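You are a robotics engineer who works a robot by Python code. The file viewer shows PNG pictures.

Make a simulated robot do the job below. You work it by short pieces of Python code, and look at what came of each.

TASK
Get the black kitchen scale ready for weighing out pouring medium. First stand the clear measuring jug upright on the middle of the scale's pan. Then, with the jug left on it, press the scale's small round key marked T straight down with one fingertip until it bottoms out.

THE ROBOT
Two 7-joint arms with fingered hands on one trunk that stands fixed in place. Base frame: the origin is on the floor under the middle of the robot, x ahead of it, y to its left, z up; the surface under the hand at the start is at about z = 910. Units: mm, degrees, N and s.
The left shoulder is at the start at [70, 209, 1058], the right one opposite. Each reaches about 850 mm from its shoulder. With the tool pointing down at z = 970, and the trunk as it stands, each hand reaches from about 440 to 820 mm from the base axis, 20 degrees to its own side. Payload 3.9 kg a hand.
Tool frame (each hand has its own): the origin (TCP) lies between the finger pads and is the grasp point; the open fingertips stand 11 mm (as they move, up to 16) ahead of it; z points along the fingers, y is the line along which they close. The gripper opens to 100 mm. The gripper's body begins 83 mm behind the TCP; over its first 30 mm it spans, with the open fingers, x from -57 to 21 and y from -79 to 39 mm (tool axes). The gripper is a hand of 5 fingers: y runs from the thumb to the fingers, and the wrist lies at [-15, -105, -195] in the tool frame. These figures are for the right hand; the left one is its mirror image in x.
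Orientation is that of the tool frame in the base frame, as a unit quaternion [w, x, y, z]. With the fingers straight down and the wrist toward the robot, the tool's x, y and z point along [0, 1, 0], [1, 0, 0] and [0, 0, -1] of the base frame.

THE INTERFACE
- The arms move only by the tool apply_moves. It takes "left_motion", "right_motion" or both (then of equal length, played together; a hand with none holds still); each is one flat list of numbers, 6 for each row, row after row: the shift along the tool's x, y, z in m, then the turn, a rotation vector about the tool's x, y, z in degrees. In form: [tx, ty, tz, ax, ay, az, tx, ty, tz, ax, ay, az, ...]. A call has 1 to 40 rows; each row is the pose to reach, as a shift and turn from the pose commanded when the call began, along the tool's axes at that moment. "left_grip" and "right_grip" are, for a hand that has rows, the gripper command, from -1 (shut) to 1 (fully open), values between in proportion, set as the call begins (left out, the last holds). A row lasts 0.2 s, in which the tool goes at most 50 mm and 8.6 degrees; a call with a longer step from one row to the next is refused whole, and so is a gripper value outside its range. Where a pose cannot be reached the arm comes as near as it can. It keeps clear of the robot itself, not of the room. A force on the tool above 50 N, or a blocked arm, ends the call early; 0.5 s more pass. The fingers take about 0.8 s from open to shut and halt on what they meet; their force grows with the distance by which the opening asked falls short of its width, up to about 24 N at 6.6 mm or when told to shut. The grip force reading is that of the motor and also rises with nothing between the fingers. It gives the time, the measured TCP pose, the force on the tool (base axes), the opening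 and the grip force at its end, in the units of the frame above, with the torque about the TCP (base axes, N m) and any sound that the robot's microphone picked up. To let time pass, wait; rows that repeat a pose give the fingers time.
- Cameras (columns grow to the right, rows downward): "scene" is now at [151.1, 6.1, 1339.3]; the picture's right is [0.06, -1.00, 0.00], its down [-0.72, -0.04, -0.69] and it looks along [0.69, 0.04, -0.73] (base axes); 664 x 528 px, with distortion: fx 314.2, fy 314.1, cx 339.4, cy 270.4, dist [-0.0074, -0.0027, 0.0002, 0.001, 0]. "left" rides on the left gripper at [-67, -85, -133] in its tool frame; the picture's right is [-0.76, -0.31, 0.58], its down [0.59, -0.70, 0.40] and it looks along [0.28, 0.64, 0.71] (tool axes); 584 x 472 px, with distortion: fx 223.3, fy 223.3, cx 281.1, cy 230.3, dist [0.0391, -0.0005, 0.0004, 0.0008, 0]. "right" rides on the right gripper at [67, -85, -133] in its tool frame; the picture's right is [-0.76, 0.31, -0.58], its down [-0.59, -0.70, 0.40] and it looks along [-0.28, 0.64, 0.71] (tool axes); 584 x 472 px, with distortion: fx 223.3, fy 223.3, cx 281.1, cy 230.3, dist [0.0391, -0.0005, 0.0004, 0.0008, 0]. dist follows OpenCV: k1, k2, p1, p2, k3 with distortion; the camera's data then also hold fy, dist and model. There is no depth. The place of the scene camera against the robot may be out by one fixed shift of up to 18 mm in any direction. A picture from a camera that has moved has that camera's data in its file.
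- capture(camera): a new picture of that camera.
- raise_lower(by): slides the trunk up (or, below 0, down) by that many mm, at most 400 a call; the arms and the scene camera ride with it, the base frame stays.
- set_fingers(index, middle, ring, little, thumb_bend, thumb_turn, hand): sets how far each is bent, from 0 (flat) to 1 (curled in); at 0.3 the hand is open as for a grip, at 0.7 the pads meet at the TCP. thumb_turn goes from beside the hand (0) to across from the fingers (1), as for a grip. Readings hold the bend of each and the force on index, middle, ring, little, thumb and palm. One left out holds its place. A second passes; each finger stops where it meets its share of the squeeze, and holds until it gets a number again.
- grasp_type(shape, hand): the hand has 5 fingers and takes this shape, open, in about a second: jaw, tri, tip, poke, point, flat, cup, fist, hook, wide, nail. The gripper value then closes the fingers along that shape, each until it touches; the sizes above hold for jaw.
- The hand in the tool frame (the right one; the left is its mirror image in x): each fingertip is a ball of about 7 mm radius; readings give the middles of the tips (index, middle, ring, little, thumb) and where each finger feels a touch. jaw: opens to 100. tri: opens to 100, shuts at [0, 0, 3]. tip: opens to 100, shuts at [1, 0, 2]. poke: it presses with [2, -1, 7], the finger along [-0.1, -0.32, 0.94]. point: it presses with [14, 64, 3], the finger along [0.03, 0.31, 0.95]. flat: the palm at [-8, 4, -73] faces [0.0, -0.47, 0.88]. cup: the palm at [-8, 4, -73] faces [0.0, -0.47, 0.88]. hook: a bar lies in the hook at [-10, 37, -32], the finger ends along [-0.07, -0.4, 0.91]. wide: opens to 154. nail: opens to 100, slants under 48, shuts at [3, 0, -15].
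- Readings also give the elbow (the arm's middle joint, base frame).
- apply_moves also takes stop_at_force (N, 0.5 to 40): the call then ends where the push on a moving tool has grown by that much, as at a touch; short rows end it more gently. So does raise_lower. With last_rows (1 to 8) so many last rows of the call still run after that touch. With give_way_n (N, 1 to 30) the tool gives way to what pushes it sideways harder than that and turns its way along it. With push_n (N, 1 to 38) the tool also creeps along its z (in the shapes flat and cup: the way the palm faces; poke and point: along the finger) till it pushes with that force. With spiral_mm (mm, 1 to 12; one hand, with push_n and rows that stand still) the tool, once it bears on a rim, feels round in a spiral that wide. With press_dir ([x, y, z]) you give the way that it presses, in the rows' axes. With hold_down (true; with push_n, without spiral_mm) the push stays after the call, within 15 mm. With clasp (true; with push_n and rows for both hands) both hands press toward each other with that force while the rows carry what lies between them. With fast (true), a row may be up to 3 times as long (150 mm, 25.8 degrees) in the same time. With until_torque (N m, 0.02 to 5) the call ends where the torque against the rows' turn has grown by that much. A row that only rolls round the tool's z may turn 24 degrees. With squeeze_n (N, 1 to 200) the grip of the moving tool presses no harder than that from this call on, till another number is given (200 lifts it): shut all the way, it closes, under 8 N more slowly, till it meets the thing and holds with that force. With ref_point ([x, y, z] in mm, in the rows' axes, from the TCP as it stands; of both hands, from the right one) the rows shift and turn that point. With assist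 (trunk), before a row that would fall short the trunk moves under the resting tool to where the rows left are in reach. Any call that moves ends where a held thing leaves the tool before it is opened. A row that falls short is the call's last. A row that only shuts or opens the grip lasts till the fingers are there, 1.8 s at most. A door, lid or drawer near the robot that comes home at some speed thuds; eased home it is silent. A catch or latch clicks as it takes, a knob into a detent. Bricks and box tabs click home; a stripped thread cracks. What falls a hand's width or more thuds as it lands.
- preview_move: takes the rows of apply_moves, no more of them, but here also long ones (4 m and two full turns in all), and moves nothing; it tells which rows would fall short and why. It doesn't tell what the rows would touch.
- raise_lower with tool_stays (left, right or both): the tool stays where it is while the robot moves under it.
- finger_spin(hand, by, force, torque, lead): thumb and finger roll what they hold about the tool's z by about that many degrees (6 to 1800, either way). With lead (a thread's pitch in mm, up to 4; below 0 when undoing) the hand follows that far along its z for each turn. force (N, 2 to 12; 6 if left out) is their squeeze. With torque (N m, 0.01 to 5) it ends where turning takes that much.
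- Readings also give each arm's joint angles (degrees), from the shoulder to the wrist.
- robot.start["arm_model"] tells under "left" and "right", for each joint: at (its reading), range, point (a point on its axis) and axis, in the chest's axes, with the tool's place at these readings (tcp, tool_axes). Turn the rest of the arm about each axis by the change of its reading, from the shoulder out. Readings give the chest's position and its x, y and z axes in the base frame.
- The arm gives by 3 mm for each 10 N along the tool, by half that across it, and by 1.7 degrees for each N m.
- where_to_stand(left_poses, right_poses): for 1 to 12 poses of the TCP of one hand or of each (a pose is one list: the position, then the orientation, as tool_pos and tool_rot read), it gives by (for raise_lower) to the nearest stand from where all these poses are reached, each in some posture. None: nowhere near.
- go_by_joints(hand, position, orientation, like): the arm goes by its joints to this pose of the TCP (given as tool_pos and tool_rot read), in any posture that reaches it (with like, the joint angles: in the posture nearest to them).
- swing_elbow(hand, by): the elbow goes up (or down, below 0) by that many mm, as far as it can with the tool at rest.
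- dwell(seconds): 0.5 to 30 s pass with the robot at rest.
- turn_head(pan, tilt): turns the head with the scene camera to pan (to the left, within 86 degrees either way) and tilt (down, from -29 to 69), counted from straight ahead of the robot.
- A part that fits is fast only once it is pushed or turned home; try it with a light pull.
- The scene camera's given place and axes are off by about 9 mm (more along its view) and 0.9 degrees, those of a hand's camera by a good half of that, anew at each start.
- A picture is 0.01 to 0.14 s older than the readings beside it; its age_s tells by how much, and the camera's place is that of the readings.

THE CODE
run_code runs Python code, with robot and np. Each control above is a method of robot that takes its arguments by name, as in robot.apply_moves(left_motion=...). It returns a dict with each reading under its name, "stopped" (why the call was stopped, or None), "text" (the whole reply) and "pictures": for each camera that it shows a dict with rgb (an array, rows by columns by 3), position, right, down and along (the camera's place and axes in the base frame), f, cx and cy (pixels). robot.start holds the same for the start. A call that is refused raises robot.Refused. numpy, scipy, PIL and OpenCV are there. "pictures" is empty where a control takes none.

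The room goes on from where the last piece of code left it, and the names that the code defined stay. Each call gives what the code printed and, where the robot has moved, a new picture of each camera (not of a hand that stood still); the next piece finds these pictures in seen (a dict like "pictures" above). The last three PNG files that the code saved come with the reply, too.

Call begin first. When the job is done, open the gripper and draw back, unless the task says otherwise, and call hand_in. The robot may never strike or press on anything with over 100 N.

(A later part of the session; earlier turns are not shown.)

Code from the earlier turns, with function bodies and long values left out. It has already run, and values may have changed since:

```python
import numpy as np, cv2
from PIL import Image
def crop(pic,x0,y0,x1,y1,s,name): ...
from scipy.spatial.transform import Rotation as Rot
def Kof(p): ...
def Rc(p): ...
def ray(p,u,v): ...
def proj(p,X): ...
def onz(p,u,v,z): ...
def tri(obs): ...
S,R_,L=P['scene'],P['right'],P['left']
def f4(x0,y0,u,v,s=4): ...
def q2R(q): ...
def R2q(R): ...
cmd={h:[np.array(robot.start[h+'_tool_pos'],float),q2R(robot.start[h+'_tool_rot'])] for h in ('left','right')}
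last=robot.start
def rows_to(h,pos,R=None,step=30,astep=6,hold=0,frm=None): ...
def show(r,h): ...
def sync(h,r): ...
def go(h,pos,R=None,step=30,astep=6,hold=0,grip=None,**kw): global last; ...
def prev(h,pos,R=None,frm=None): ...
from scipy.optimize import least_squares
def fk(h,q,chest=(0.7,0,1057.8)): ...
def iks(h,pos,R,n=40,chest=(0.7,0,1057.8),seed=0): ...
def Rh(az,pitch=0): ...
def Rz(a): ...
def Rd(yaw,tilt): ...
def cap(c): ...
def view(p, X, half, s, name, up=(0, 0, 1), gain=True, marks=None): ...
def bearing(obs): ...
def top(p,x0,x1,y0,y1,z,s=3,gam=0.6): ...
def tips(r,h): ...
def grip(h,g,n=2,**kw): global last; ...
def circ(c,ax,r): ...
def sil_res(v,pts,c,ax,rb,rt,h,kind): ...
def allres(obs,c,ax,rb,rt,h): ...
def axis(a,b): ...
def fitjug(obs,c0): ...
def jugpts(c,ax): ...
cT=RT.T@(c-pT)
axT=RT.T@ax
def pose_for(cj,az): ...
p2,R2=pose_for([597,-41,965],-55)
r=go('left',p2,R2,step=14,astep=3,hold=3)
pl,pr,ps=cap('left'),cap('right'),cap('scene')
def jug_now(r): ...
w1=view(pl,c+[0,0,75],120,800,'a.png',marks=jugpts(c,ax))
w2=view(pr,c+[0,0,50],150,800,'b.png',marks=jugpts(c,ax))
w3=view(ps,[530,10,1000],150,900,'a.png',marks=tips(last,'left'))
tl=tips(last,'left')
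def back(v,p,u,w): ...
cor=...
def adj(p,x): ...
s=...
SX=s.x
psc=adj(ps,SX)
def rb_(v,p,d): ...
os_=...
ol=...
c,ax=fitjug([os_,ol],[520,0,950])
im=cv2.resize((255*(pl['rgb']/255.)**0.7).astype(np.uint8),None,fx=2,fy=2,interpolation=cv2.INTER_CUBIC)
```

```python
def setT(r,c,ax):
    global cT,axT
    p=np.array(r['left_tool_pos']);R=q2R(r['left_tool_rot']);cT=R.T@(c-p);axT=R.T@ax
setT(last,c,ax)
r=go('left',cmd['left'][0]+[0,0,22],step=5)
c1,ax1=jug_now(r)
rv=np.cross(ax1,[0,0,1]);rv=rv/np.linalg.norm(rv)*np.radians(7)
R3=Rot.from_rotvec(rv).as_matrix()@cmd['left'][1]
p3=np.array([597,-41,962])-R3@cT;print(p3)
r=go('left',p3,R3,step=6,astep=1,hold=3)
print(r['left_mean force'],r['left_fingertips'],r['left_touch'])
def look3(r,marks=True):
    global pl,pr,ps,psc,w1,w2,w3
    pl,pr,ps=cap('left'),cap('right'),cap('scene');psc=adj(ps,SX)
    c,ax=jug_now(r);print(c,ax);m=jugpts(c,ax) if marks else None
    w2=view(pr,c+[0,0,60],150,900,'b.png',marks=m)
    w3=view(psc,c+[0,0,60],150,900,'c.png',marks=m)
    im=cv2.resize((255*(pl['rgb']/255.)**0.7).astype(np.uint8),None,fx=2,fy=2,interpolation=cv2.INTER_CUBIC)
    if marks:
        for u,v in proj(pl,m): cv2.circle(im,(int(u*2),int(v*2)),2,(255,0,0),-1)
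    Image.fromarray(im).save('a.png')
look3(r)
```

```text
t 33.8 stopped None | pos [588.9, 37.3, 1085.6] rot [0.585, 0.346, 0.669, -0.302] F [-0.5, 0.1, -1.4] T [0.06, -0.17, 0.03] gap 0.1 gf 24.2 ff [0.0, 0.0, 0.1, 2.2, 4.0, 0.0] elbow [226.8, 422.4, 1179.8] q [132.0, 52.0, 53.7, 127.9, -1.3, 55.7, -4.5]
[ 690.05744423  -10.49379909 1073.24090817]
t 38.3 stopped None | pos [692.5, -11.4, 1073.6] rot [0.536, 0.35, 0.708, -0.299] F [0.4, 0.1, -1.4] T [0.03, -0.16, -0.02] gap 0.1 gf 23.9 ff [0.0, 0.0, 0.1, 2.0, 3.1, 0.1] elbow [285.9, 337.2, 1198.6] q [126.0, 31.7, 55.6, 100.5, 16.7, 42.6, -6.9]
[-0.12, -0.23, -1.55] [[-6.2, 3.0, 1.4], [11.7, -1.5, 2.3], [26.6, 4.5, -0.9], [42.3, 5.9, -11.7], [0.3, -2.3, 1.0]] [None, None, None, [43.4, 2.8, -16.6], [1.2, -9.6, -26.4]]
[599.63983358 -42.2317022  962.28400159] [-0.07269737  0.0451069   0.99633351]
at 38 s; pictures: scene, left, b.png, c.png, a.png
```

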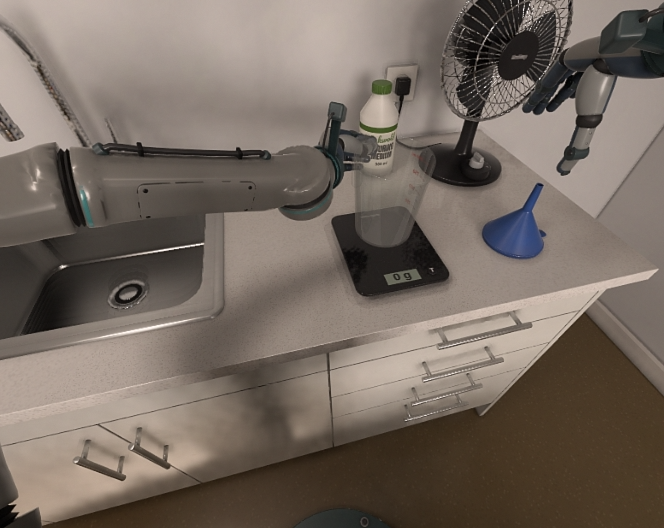

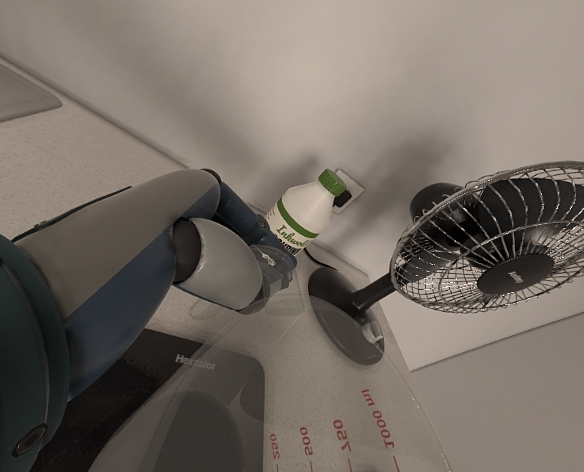

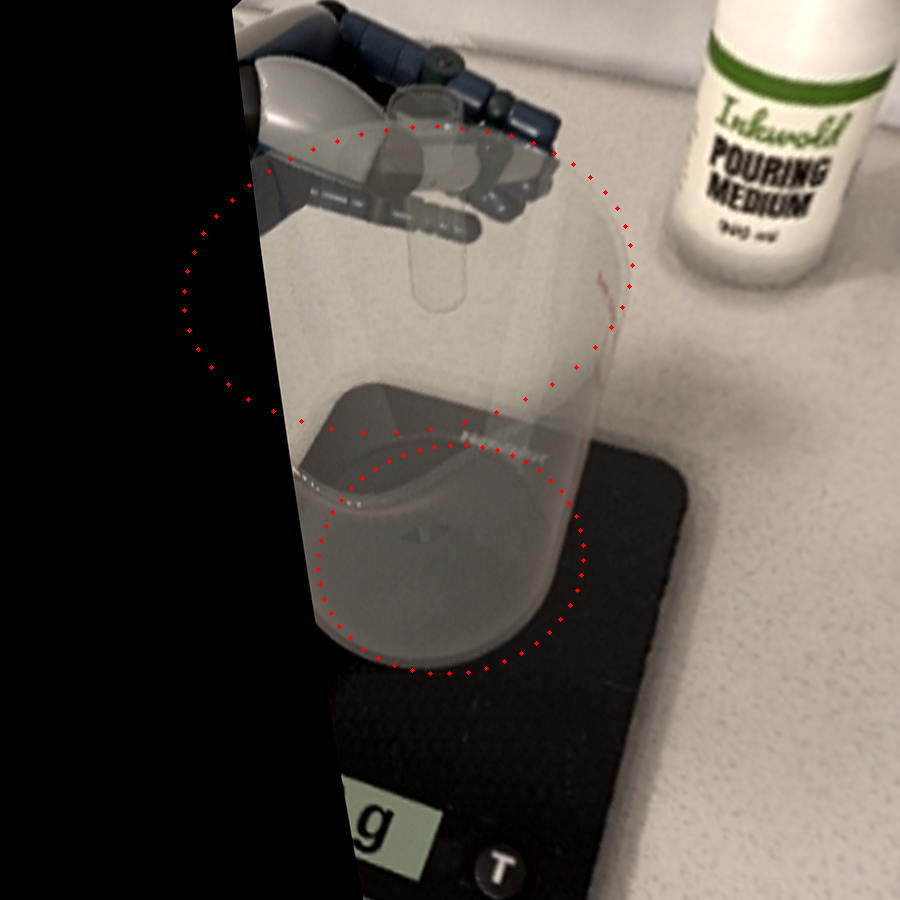

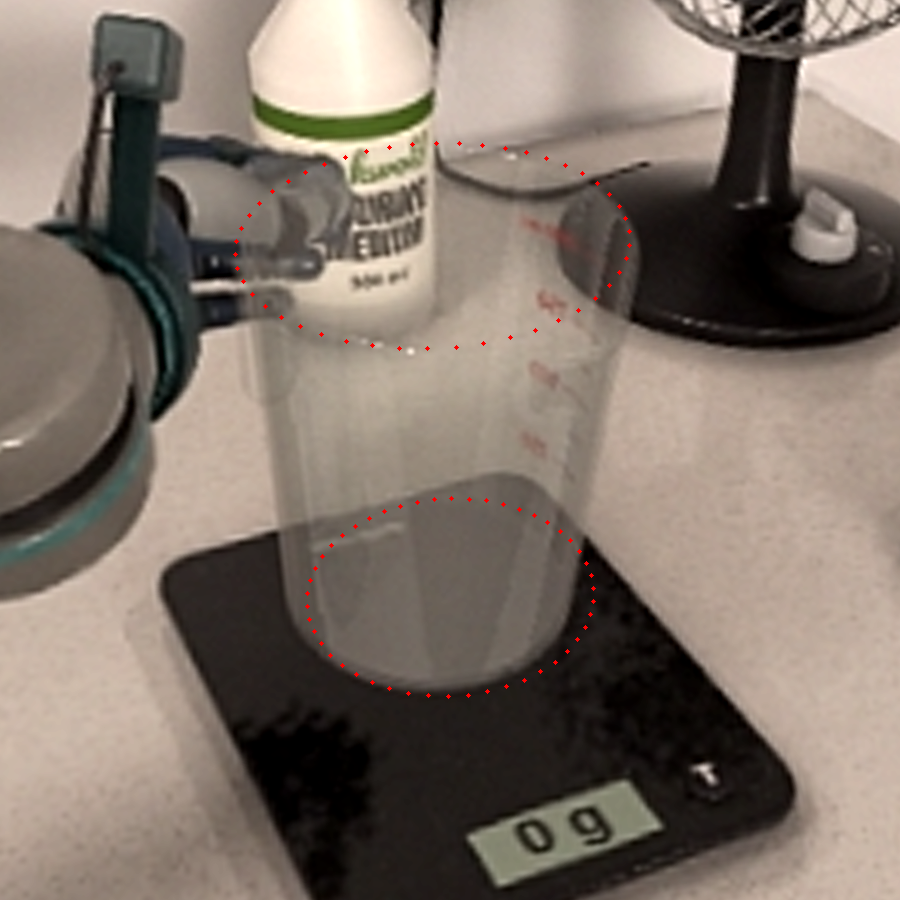

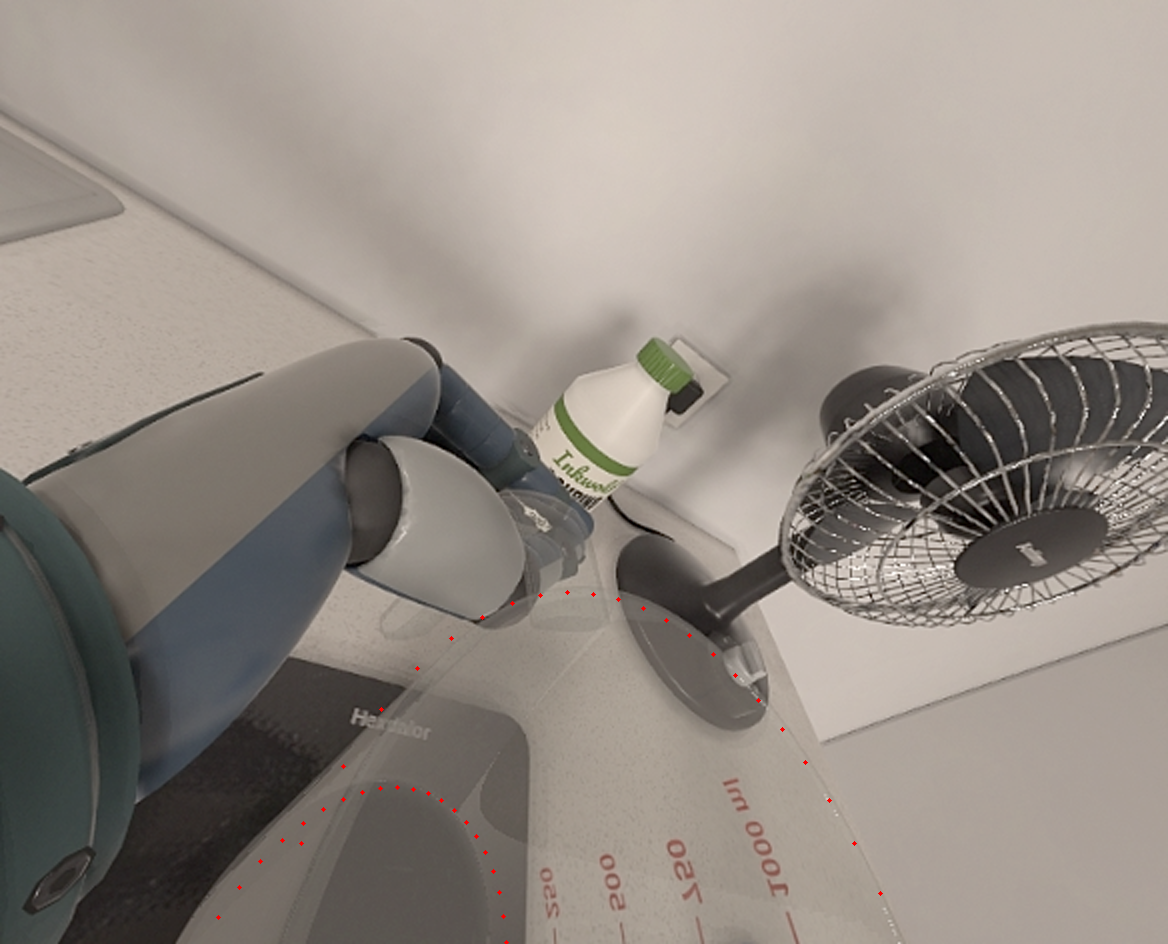

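```python
o2=(w2,dict(rim=[(447,124),(520,140),(590,195),(628,265),(622,330)],side=[(602,400),(582,475),(560,560)],bot=[(530,620),(480,658),(420,668),(360,652),(320,622)]))
o3=(w3,dict(rim=[(240,255),(300,322),(375,345),(412,351),(512,155),(600,190),(637,255)],side=[(258,380),(272,470),(283,560),(622,380),(600,470),(582,560)],bot=[(310,650),(370,683),(440,692),(510,675),(560,635)]))
ol=(pl,dict(rim=[(u/2,v/2) for u,v in [(590,590),(660,610),(750,680),(833,808),(890,915),(480,630),(380,720),(270,830),(190,925)]]))
for ob in ([o2,o3],[o2,ol],[o3,ol],[o2,o3,ol]): c,ax=fitjug(ob,[600,-40,962])
print(c+ax*145)
setT(last,c,ax);print(cT,axT, 'top in tool',cT+axT*145,'at thumb height',cT+axT*(-cT[0]/axT[0]))
```

```text
base [594.9 -35.2 964. ] tilt deg x,y [-4.4 -1. ] res 0.68
base [593.3 -36.3 965. ] tilt deg x,y [-2.6  0.3] res 1.22
base [596.9 -36.1 964.3] tilt deg x,y [-4.7  0.1] res 1.22
base [594.9 -35.9 964.5] tilt deg x,y [-4.1 -0.2] res 1.2
[ 584.49783038  -36.28059504 1109.11380775]
[118.95738395 -88.45205887  -7.12744124] [-0.95280932 -0.10829198 -0.28359698] top in tool [ -19.19996765 -104.15439588  -48.24900262] at thumb height [   0.         -101.97221477  -42.53426766]
at 38 s; pictures: none, as the robot has not moved
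```

```python
R4=Rot.from_euler('y',3.2,degrees=True).as_matrix()@cmd['left'][1]
def mf(r,h='left'): return r.get(h+'_mean force')
r=go('left',np.array([596,-40,942])-R4@cT,R4,step=4,astep=0.7,hold=3);print(mf(r),r['left_touch'],jug_now(r))
for z in (937,934,931,928):
    r=go('left',np.array([596,-40,z])-R4@cT,R4,step=2,hold=4);print(z,mf(r),r['left_touch'],jug_now(r))
    if mf(r)[2]>-0.4: break
look3(r)
```

```text
t 40.6 stopped None | pos [701.0, -16.9, 1045.4] rot [0.516, 0.343, 0.722, -0.308] F [-0.1, 0.0, -2.2] T [0.05, -0.15, 0.03] gap 0.1 gf 23.9 ff [0.0, 0.0, 0.0, 2.1, 3.1, 0.1] elbow [300.8, 330.8, 1182.7] q [122.9, 29.9, 56.1, 97.5, 19.5, 41.2, -8.3]
[-0.27, -0.03, -1.29] [None, None, None, [43.5, 2.3, -16.0], [0.8, -10.3, -26.0]] (array([597.64910094, -40.96083757, 941.64502859]), array([-0.01816175, -0.00481639,  0.99982346]))
t 42.1 stopped None | pos [700.4, -18.2, 1042.2] rot [0.516, 0.343, 0.722, -0.308] F [-0.2, -0.4, -1.5] T [0.0, -0.14, 0.01] gap 0.1 gf 23.9 ff [0.1, 0.0, 0.0, 2.1, 3.1, 0.0] elbow [300.2, 332.9, 1183.8] q [122.3, 30.0, 56.1, 97.8, 18.3, 41.7, -7.7]
937 [-0.15, 0.08, -1.57] [None, None, None, [43.1, 1.8, -16.1], [1.0, -9.9, -25.6]] (array([597.04910094, -42.26083757, 938.44502859]), array([-0.01816175, -0.00481639,  0.99982346]))
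t 43.4 stopped None | pos [700.8, -16.7, 1039.0] rot [0.516, 0.343, 0.722, -0.308] F [0.1, 0.7, -2.1] T [0.01, -0.14, -0.03] gap 0.1 gf 23.4 ff [0.0, 0.1, 0.0, 2.1, 3.1, 0.1] elbow [301.0, 331.5, 1180.9] q [122.0, 30.1, 56.1, 98.0, 17.7, 41.9, -7.3]
934 [0.1, 0.04, -1.72] [None, None, None, [43.0, 2.0, -15.5], [0.8, -10.2, -26.1]] (array([597.44910094, -40.76083757, 935.24502859]), array([-0.01816175, -0.00481639,  0.99982346]))
t 44.7 stopped None | pos [700.5, -17.3, 1036.0] rot [0.516, 0.343, 0.722, -0.308] F [0.6, -0.1, -1.9] T [0.04, -0.16, 0.02] gap 0.1 gf 24.1 ff [0.0, 0.1, 0.0, 2.1, 3.1, 0.0] elbow [302.3, 334.1, 1179.3] q [121.6, 30.0, 56.1, 97.9, 17.1, 41.9, -7.0]
931 [-0.14, -0.42, -2.05] [None, None, None, [43.0, 1.8, -16.1], [1.0, -10.4, -25.8]] (array([597.14910094, -41.36083757, 932.24502859]), array([-0.01816175, -0.00481639,  0.99982346]))
t 46.0 stopped None | pos [702.8, -16.8, 1031.5] rot [0.515, 0.343, 0.722, -0.308] F [0.2, 0.1, -1.1] T [0.02, -0.07, -0.01] gap 0.1 gf 24.1 ff [0.0, 0.0, 0.1, 1.4, 2.2, 0.1] elbow [302.1, 329.8, 1178.0] q [121.1, 30.1, 56.1, 97.8, 16.6, 41.8, -6.7]
928 [0.17, -0.05, -0.89] [None, None, None, [43.5, 0.8, -16.2], [0.4, -9.3, -26.0]] (array([599.28451863, -40.72592995, 927.87798821]), array([-0.0167205 , -0.00549184,  0.99984512]))
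[599.28451863 -40.72592995 927.87798821] [-0.0167205  -0.00549184  0.99984512]
at 46 s; pictures: scene, left, b.png, c.png, a.png
```

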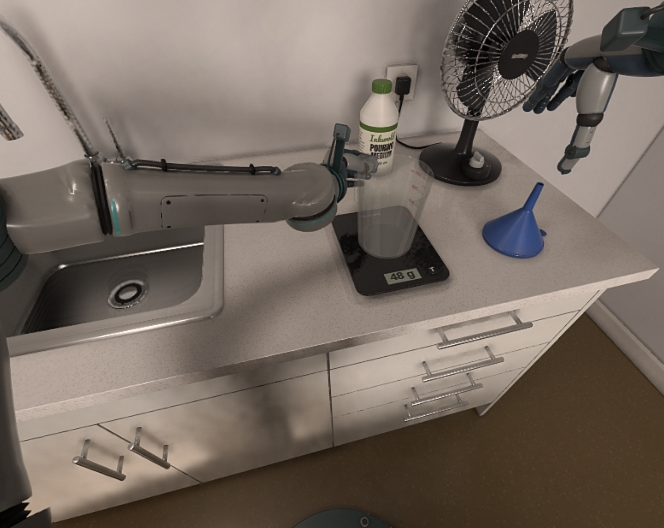

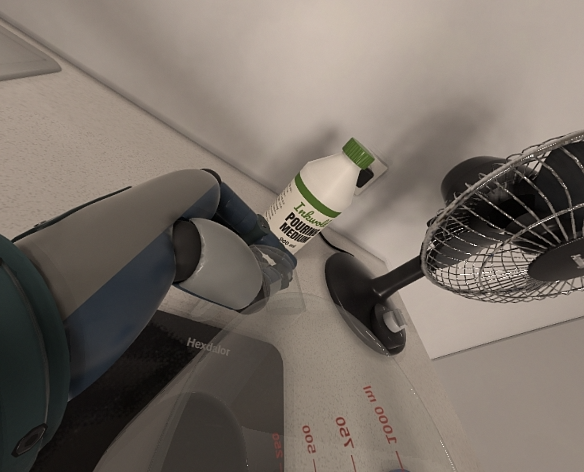

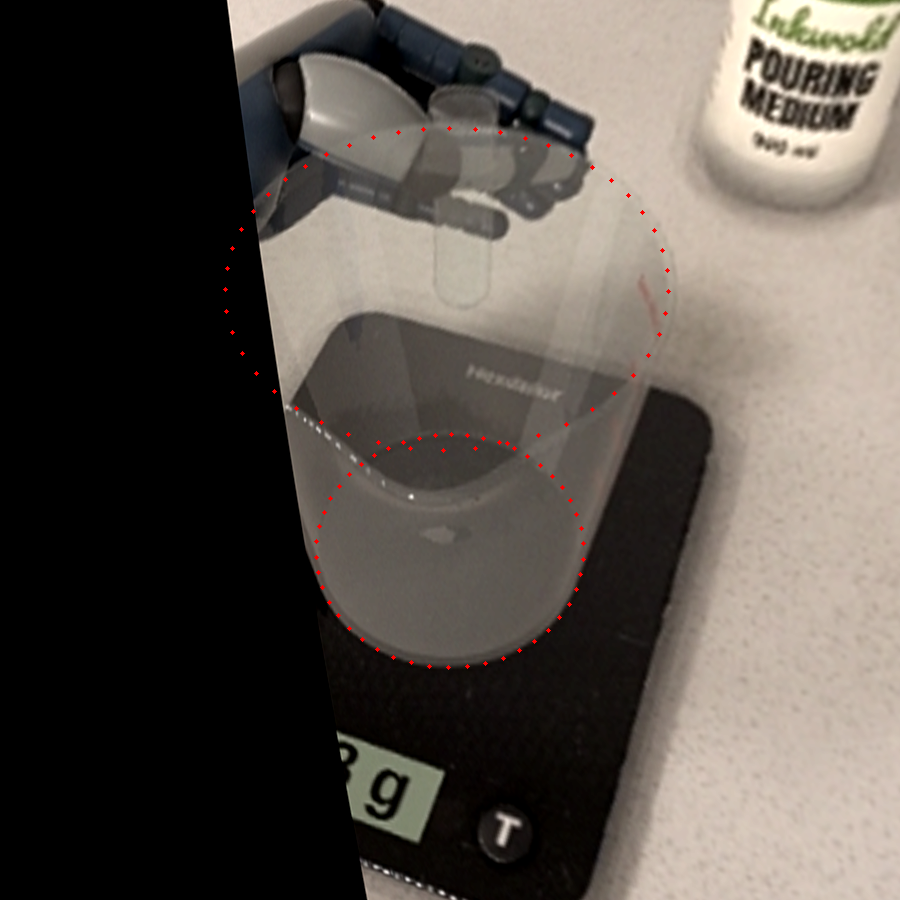

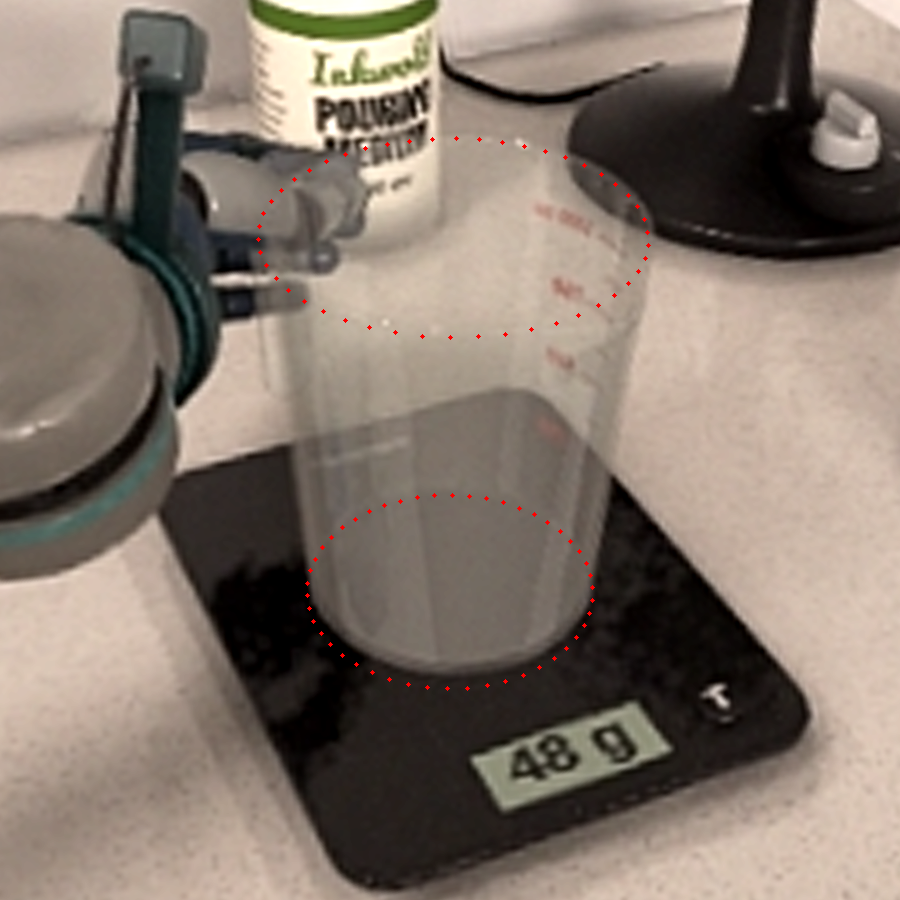

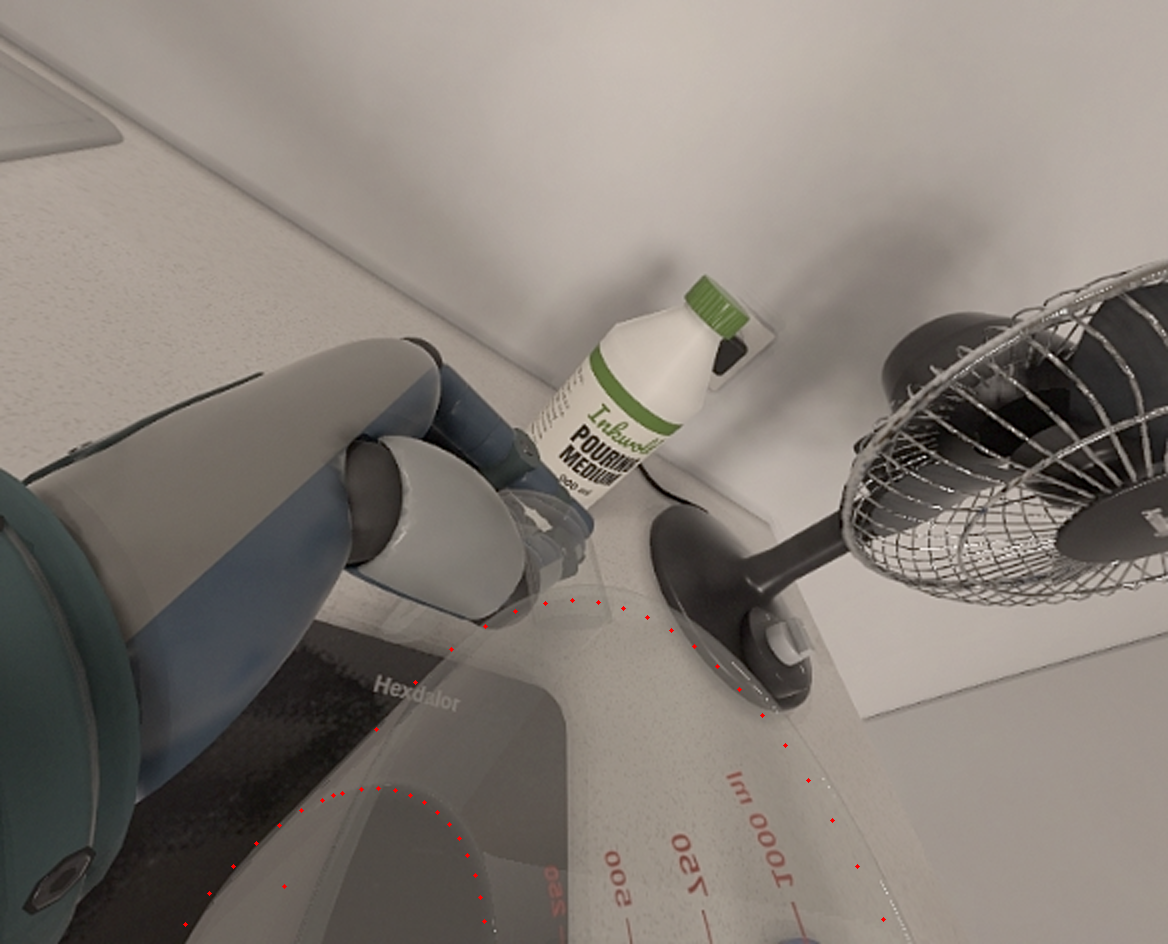

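```python
for z in (925,922,919,916):
    r=go('left',np.array([596,-40,z])-R4@cT,R4,step=1.5,hold=4);print(z,mf(r),r['left_touch'])
    if mf(r)[2]>0.8: break
look3(r,False)
```

```text
t 47.5 stopped None | pos [700.6, -15.9, 1029.5] rot [0.515, 0.342, 0.723, -0.309] F [0.4, 0.0, 0.0] T [0.05, -0.02, 0.01] gap 0.1 gf 23.8 ff [0.0, 0.1, 0.0, 1.1, 1.1, 0.1] elbow [302.2, 333.0, 1176.1] q [120.9, 30.2, 56.1, 98.0, 16.1, 42.0, -6.4]
925 [0.59, -0.19, 0.31] [None, None, None, [42.9, 1.8, -16.2], [0.6, -8.8, -26.4]]
t 49.0 stopped None | pos [701.0, -16.5, 1025.9] rot [0.515, 0.342, 0.723, -0.309] F [0.4, -0.2, 0.7] T [0.04, 0.0, 0.02] gap 0.1 gf 24.0 ff [0.1, 0.0, 0.0, 1.6, 1.0, 0.0] elbow [303.5, 333.2, 1177.0] q [120.4, 30.2, 56.0, 98.0, 15.4, 42.1, -6.1]
922 [0.84, -0.02, 0.7] [None, None, None, [43.5, -0.2, -17.0], [1.3, -10.7, -27.6]]
t 50.5 stopped None | pos [702.4, -16.3, 1023.8] rot [0.514, 0.342, 0.723, -0.308] F [0.5, 0.1, 1.3] T [0.09, -0.02, -0.01] gap 0.1 gf 23.8 ff [0.0, 0.0, 0.0, 1.3, 0.9, 0.0] elbow [305.6, 333.8, 1174.2] q [120.1, 30.2, 56.0, 98.0, 14.9, 42.2, -5.8]
919 [1.0, -0.2, 1.06] [None, None, None, [41.8, 0.6, -18.3], [0.8, -9.5, -29.5]]
[598.60081736 -40.35486833 920.49211392] [-0.01361891 -0.0057871   0.99989051]
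at 51 s; pictures: scene, left, b.png, c.png, a.png
```

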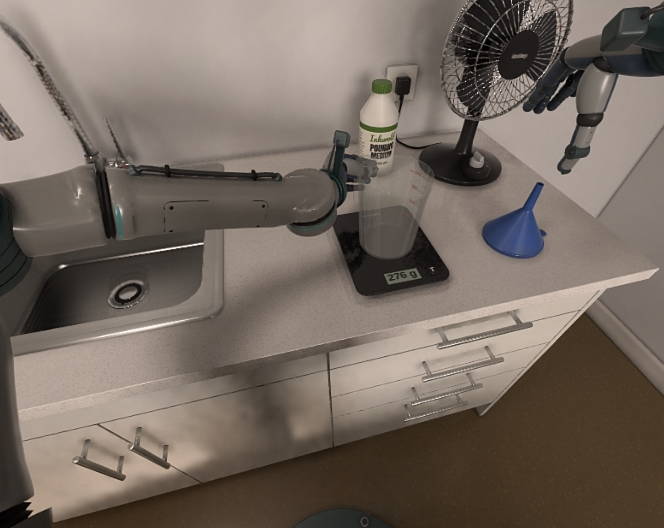

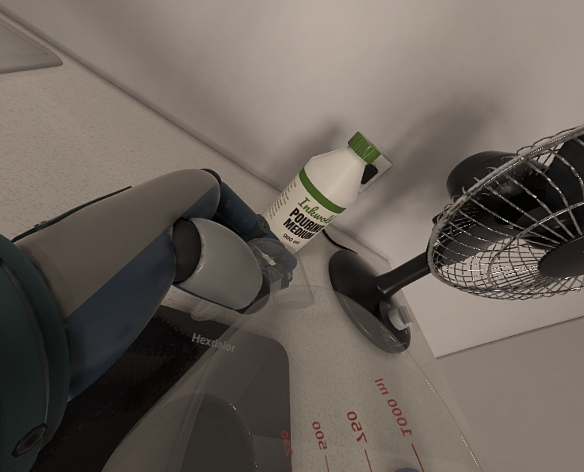

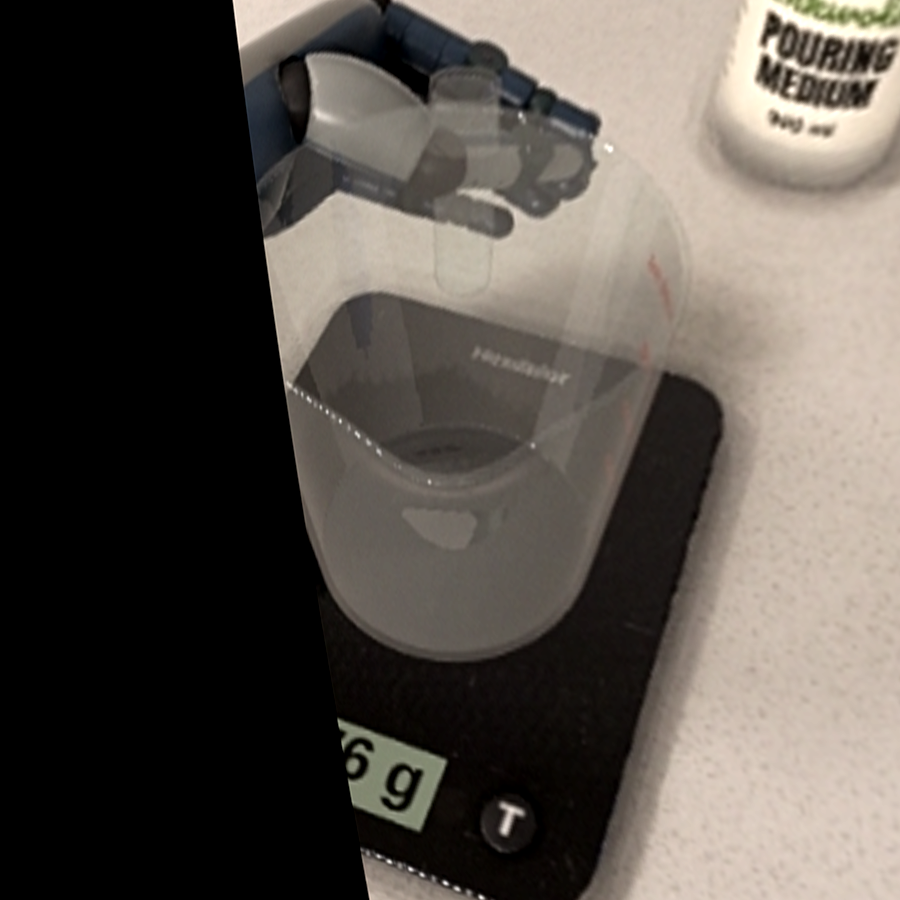

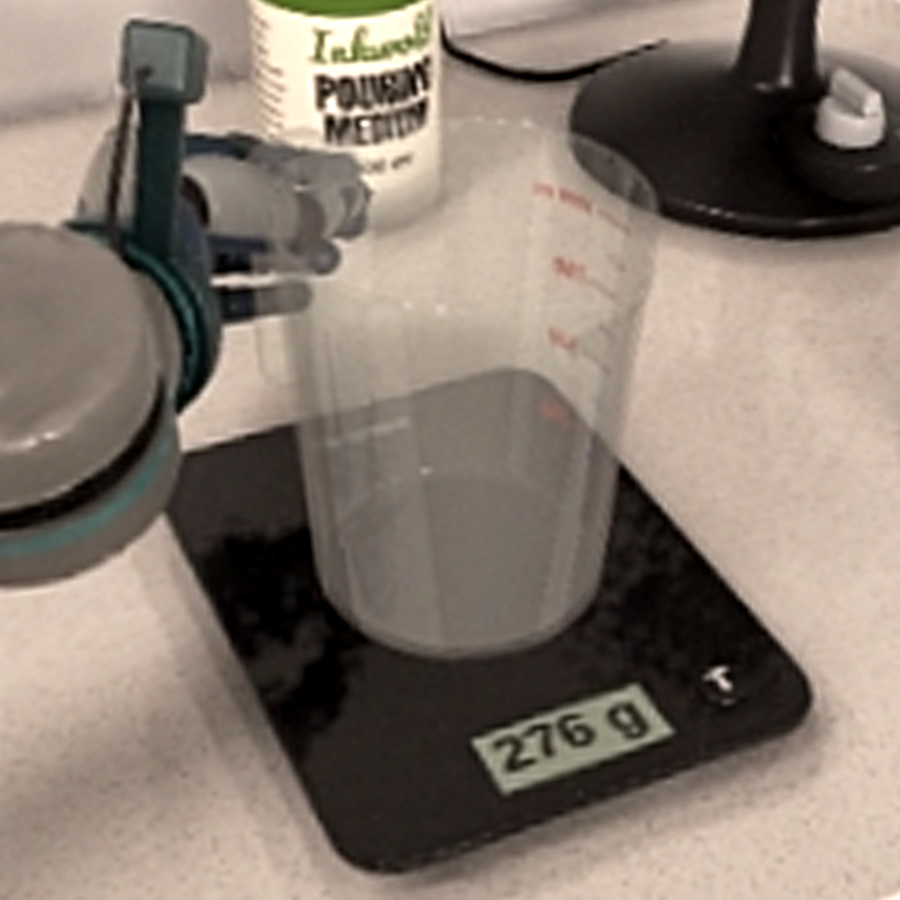

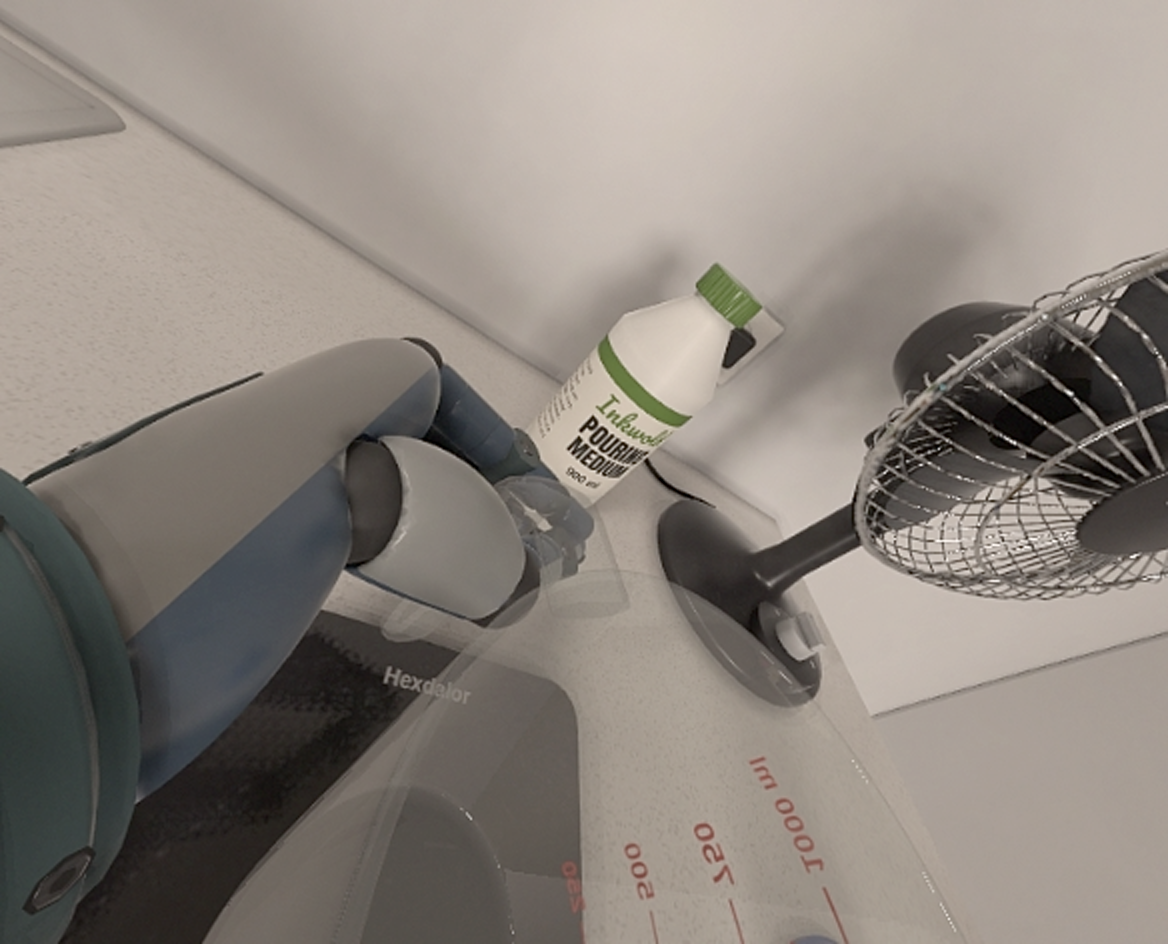

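```python
r=robot.set_fingers(index=0.3,middle=0.3,ring=0.3,little=0.3,hand='left');last=r;show(r,'left');print(r['left_fingertips'],r['left_bend'],r.get('left_touch'))
r=robot.dwell(seconds=1);last=r;print(mf(r),r.get('left_touch'))
look3(r,False)
```

```text
t 51.8 stopped None | pos [702.4, -16.3, 1023.6] rot [0.514, 0.341, 0.723, -0.31] F [0.1, -0.3, -0.2] T [-0.02, -0.03, 0.01] gap 27.1 gf 0.2 ff [0.0, 0.0, 0.1, 0.0, 0.0, 0.0] elbow [304.6, 332.9, 1175.5] q [120.0, 30.2, 56.1, 98.0, 14.9, 42.2, -5.7]
[[-4.8, 39.7, 3.8], [10.9, 26.7, 8.5], [26.4, 46.0, 1.9], [40.3, 32.6, -13.1], [0.3, -2.3, 1.0]] [0.43, 0.52, 0.38, 0.51, 0.76, 1.0] None
[0.14, -0.08, -0.05] None
[598.38116222 -40.69619208 920.59352675] [-0.01163549 -0.00185593  0.99993058]
at 53 s; pictures: scene, left, b.png, c.png, a.png
```

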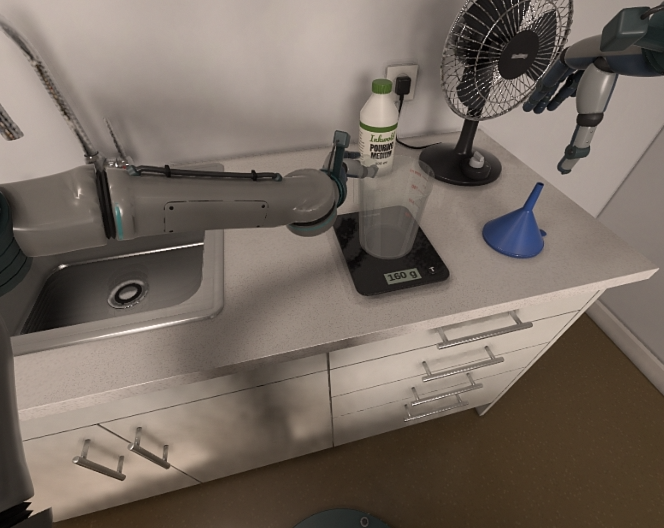

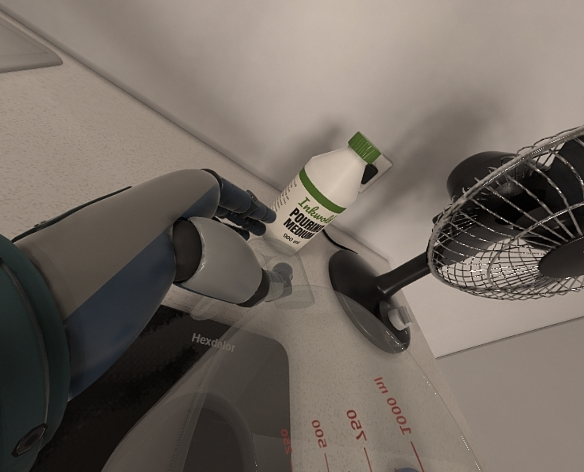

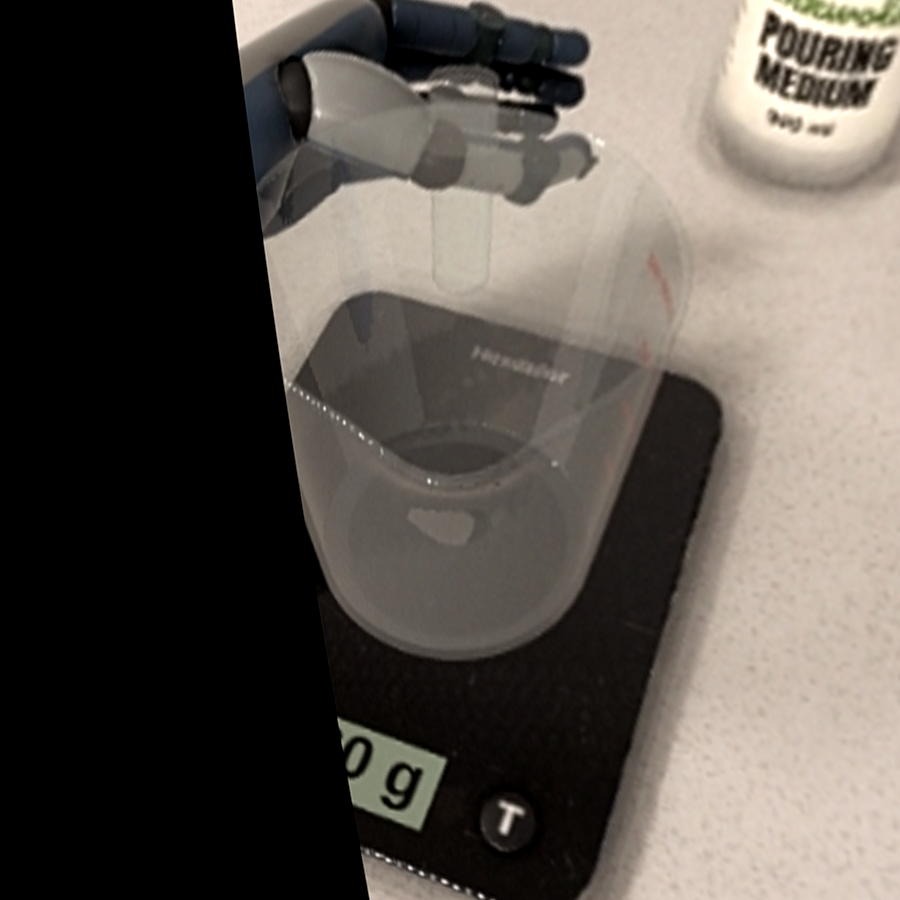

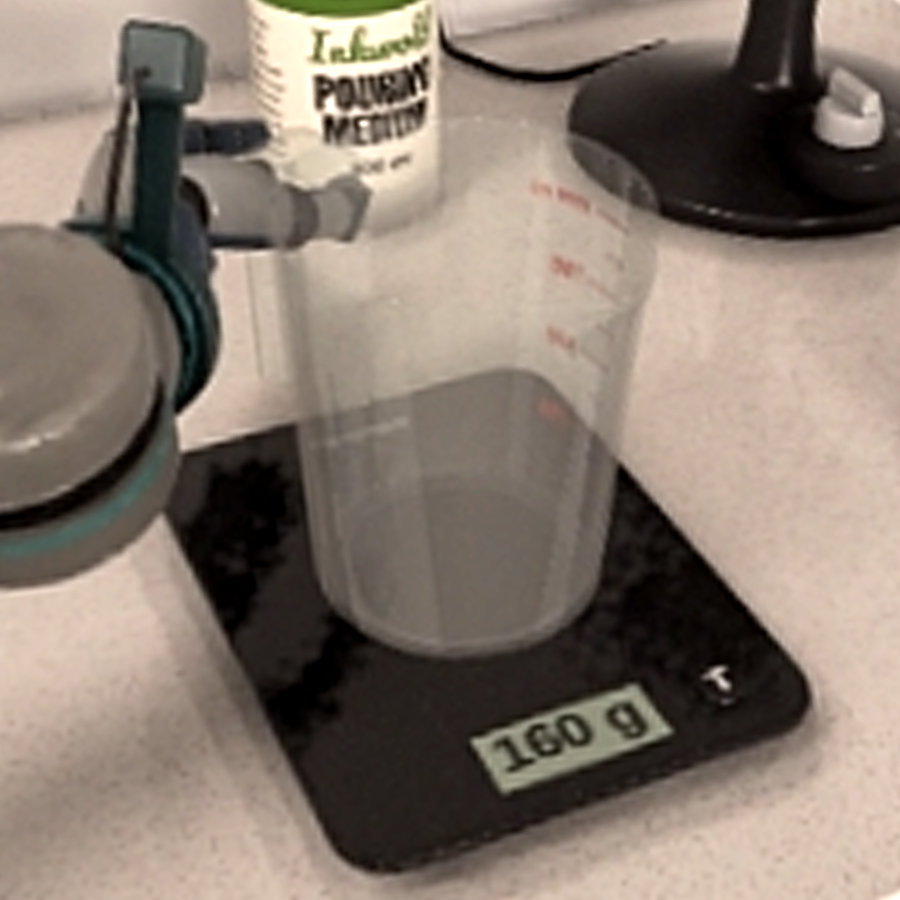

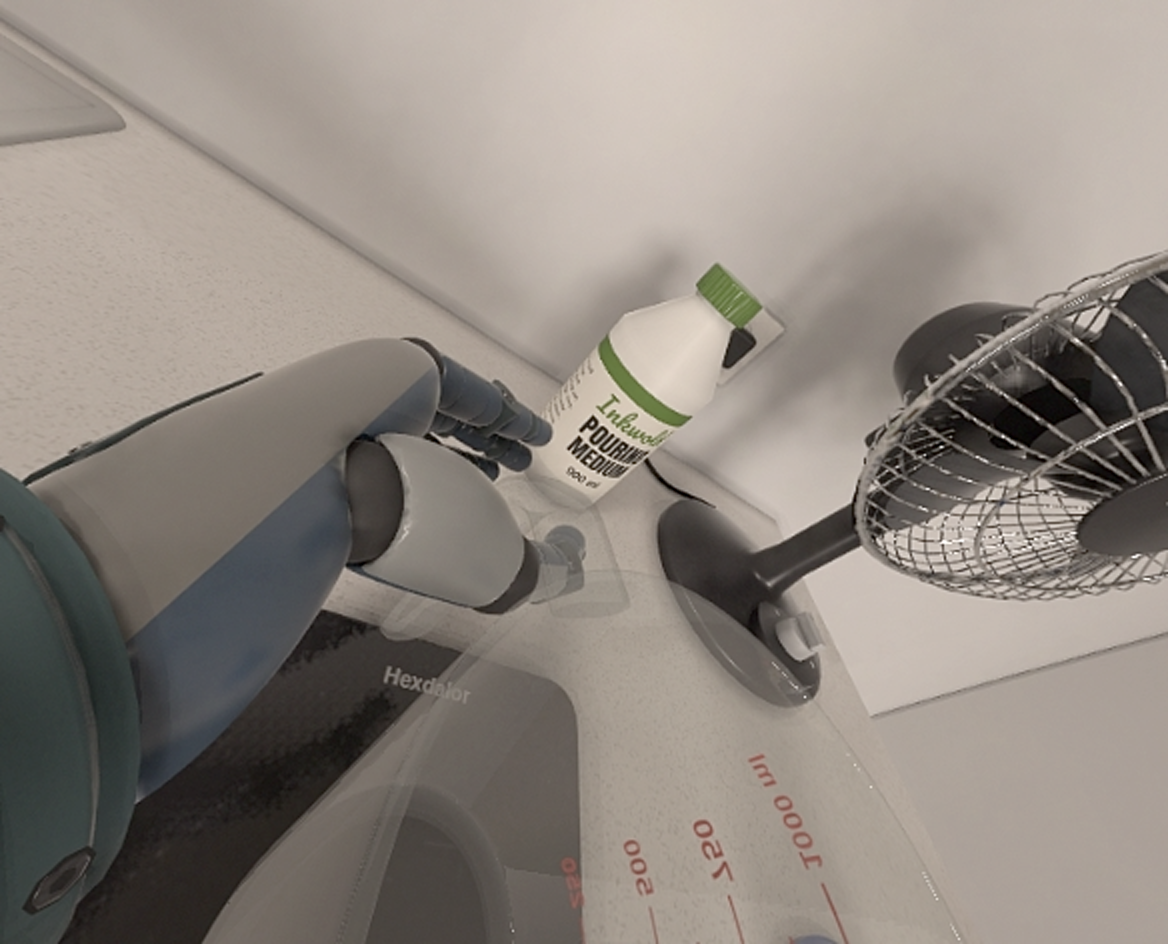

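```python
pT=np.array(last['left_tool_pos']);RT=q2R(last['left_tool_rot'])
toT=lambda X:(RT.T@(np.array(X)-pT)).round(1)
print(last['left_fingertips'],last['left_bend'])
for n,a,b,c_ in [('base',(305,100),(195,200),(385,500)),('dark',(436,156),(292,220),(492,565)),('teal',(530,168),(345,210),(555,572)),('tip',(578,155),(358,190),(565,545)),('hbot',(461,270),(278,368),(405,618))]:
    X,e=tri([(w2,*a),(w3,*b),(pl,c_[0]/2,c_[1]/2)]);print(n,X,e,toT(X))
o2=(w2,dict(rim=[(470,105),(600,143),(665,190),(692,270),(675,335)],side=[(650,410),(618,490),(590,565),(303,500)],bot=[(560,615),(510,650),(450,661),(390,647),(345,610)]))
o3=(w3,dict(rim=[(505,122),(600,143),(658,210),(395,298)],side=[(292,350),(303,470),(313,560),(640,350),(622,450),(608,555)],bot=[(335,610),(390,647),(460,659),(530,645),(585,605)]))
c,ax=fitjug([o2,o3],[598,-41,932])
J=c.copy();print('jug axis in tool at thumb height',toT([c[0],c[1],1030]))
_=view(pr,[680,0,1030],70,900,'a.png',marks=tips(last,'left'))
```

```text
[[-5.3, 56.4, 0.3], [11.6, 56.8, 4.4], [26.6, 58.8, 0.0], [43.0, 53.1, -21.4], [0.3, -2.3, 1.0]] [0.3, 0.3, 0.3, 0.31, 0.42, 1.0]
base [ 629.6   37.9 1065.3] [2.7, 3.0, 4.5] [-13.  -32.1 -93.7]
dark [ 656.3    8.6 1040.4] [2.0, 3.2, 3.1] [ -0.7 -24.8 -49.1]
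teal [ 679.7  -12.2 1030.2] [1.1, 2.3, 2.2] [ -0.2 -16.7 -17.2]
tip [ 702.5  -16.9 1023.7] [1.0, 2.2, 1.6] [-0.2 -0.3  0.5]
hbot [677.2  14.6 966.2] [1.5, 1.9, 2.2] [ 66.2   2.9 -22.1]
base [596.5 -44.3 928.8] tilt deg x,y [ 1.5 -0.3] res 0.65
jug axis in tool at thumb height [  14.3 -102.8  -35.7]
at 53 s; pictures: a.png
```

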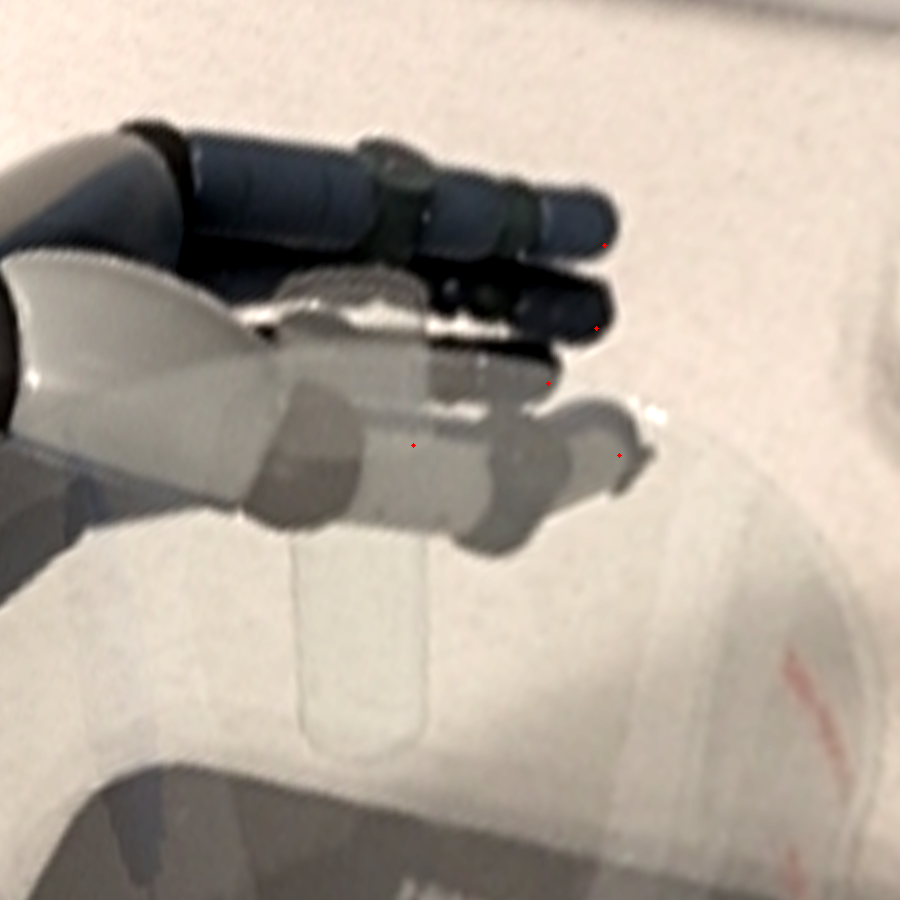

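```python
from scipy.optimize import minimize
Jc=np.array([598.5,-42.5]);Hc=np.array([675,13.5])
def chain(P,Rr,n=8):
    P=np.array(P,float);return np.vstack([np.linspace(P[i],P[i+1],n) for i in range(len(P)-1)]),np.hstack([np.linspace(Rr[i],Rr[i+1],n) for i in range(len(P)-1)])
TP,TR=chain([[629.6,37.9],[643,23],[656.3,8.6],[679.7,-12.2],[702.5,-16.9]],[15,15,9.5,9.5,8.5])
FP,FR=chain([(pT+RT@np.array(x))[:2] for x in ([-5,56,0],[-5,45,-40],[-5,22,-80])],[8,10,12])
AP=np.vstack([TP,FP]);AR=np.r_[TR,FR]
def clr(x):
    a=np.radians(x[2]);M=np.array([[np.cos(a),-np.sin(a)],[np.sin(a),np.cos(a)]])
    Q=(AP-pT[:2])@M.T+pT[:2]+x[:2]
    return np.r_[np.linalg.norm(Q-Jc,axis=1)-56-AR,np.linalg.norm(Q-Hc,axis=1)-10.5-AR]
er=(Hc-Jc)/np.linalg.norm(Hc-Jc);et=np.array([er[1],-er[0]])
print('now',clr(np.zeros(3)).min())
path=[];y=np.zeros(2)
for s_ in np.arange(2,76,6):
    yaw=-min(28,s_*0.7)
    rs=y[0]+np.arange(-8,3,.25)
    cl=[clr(np.r_[-et*s_+er*q,yaw]).min() for q in rs];y[0]=rs[np.argmax(cl)]
    path.append(np.r_[-et*s_+er*y[0],yaw]);print(s_,y[0],yaw,round(max(cl),1),(pT[:2]+path[-1][:2]).round())
```

```text
now -3.81634737629053
2 -8.0 -1.4 2.6 [695. -19.]
8 -13.25 -5.6 4.3 [687. -18.]
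14 -16.0 -9.799999999999999 4.6 [681. -14.]
20 -19.0 -14.0 3.4 [675. -11.]
26 -21.5 -18.2 2.6 [670.  -8.]
32 -24.0 -22.4 2.6 [664.  -5.]
38 -26.5 -26.599999999999998 3.5 [659.  -1.]
44 -27.5 -28 4.7 [654.   3.]
50 -27.5 -28 6.3 [651.   8.]
56 -27.0 -28 8.7 [648.  13.]
62 -24.5 -28 10.6 [646.  19.]
68 -21.75 -28 12.8 [645.  26.]
74 -19.0 -28 15.9 [643.  32.]
at 53 s; pictures: none, as the robot has not moved
```

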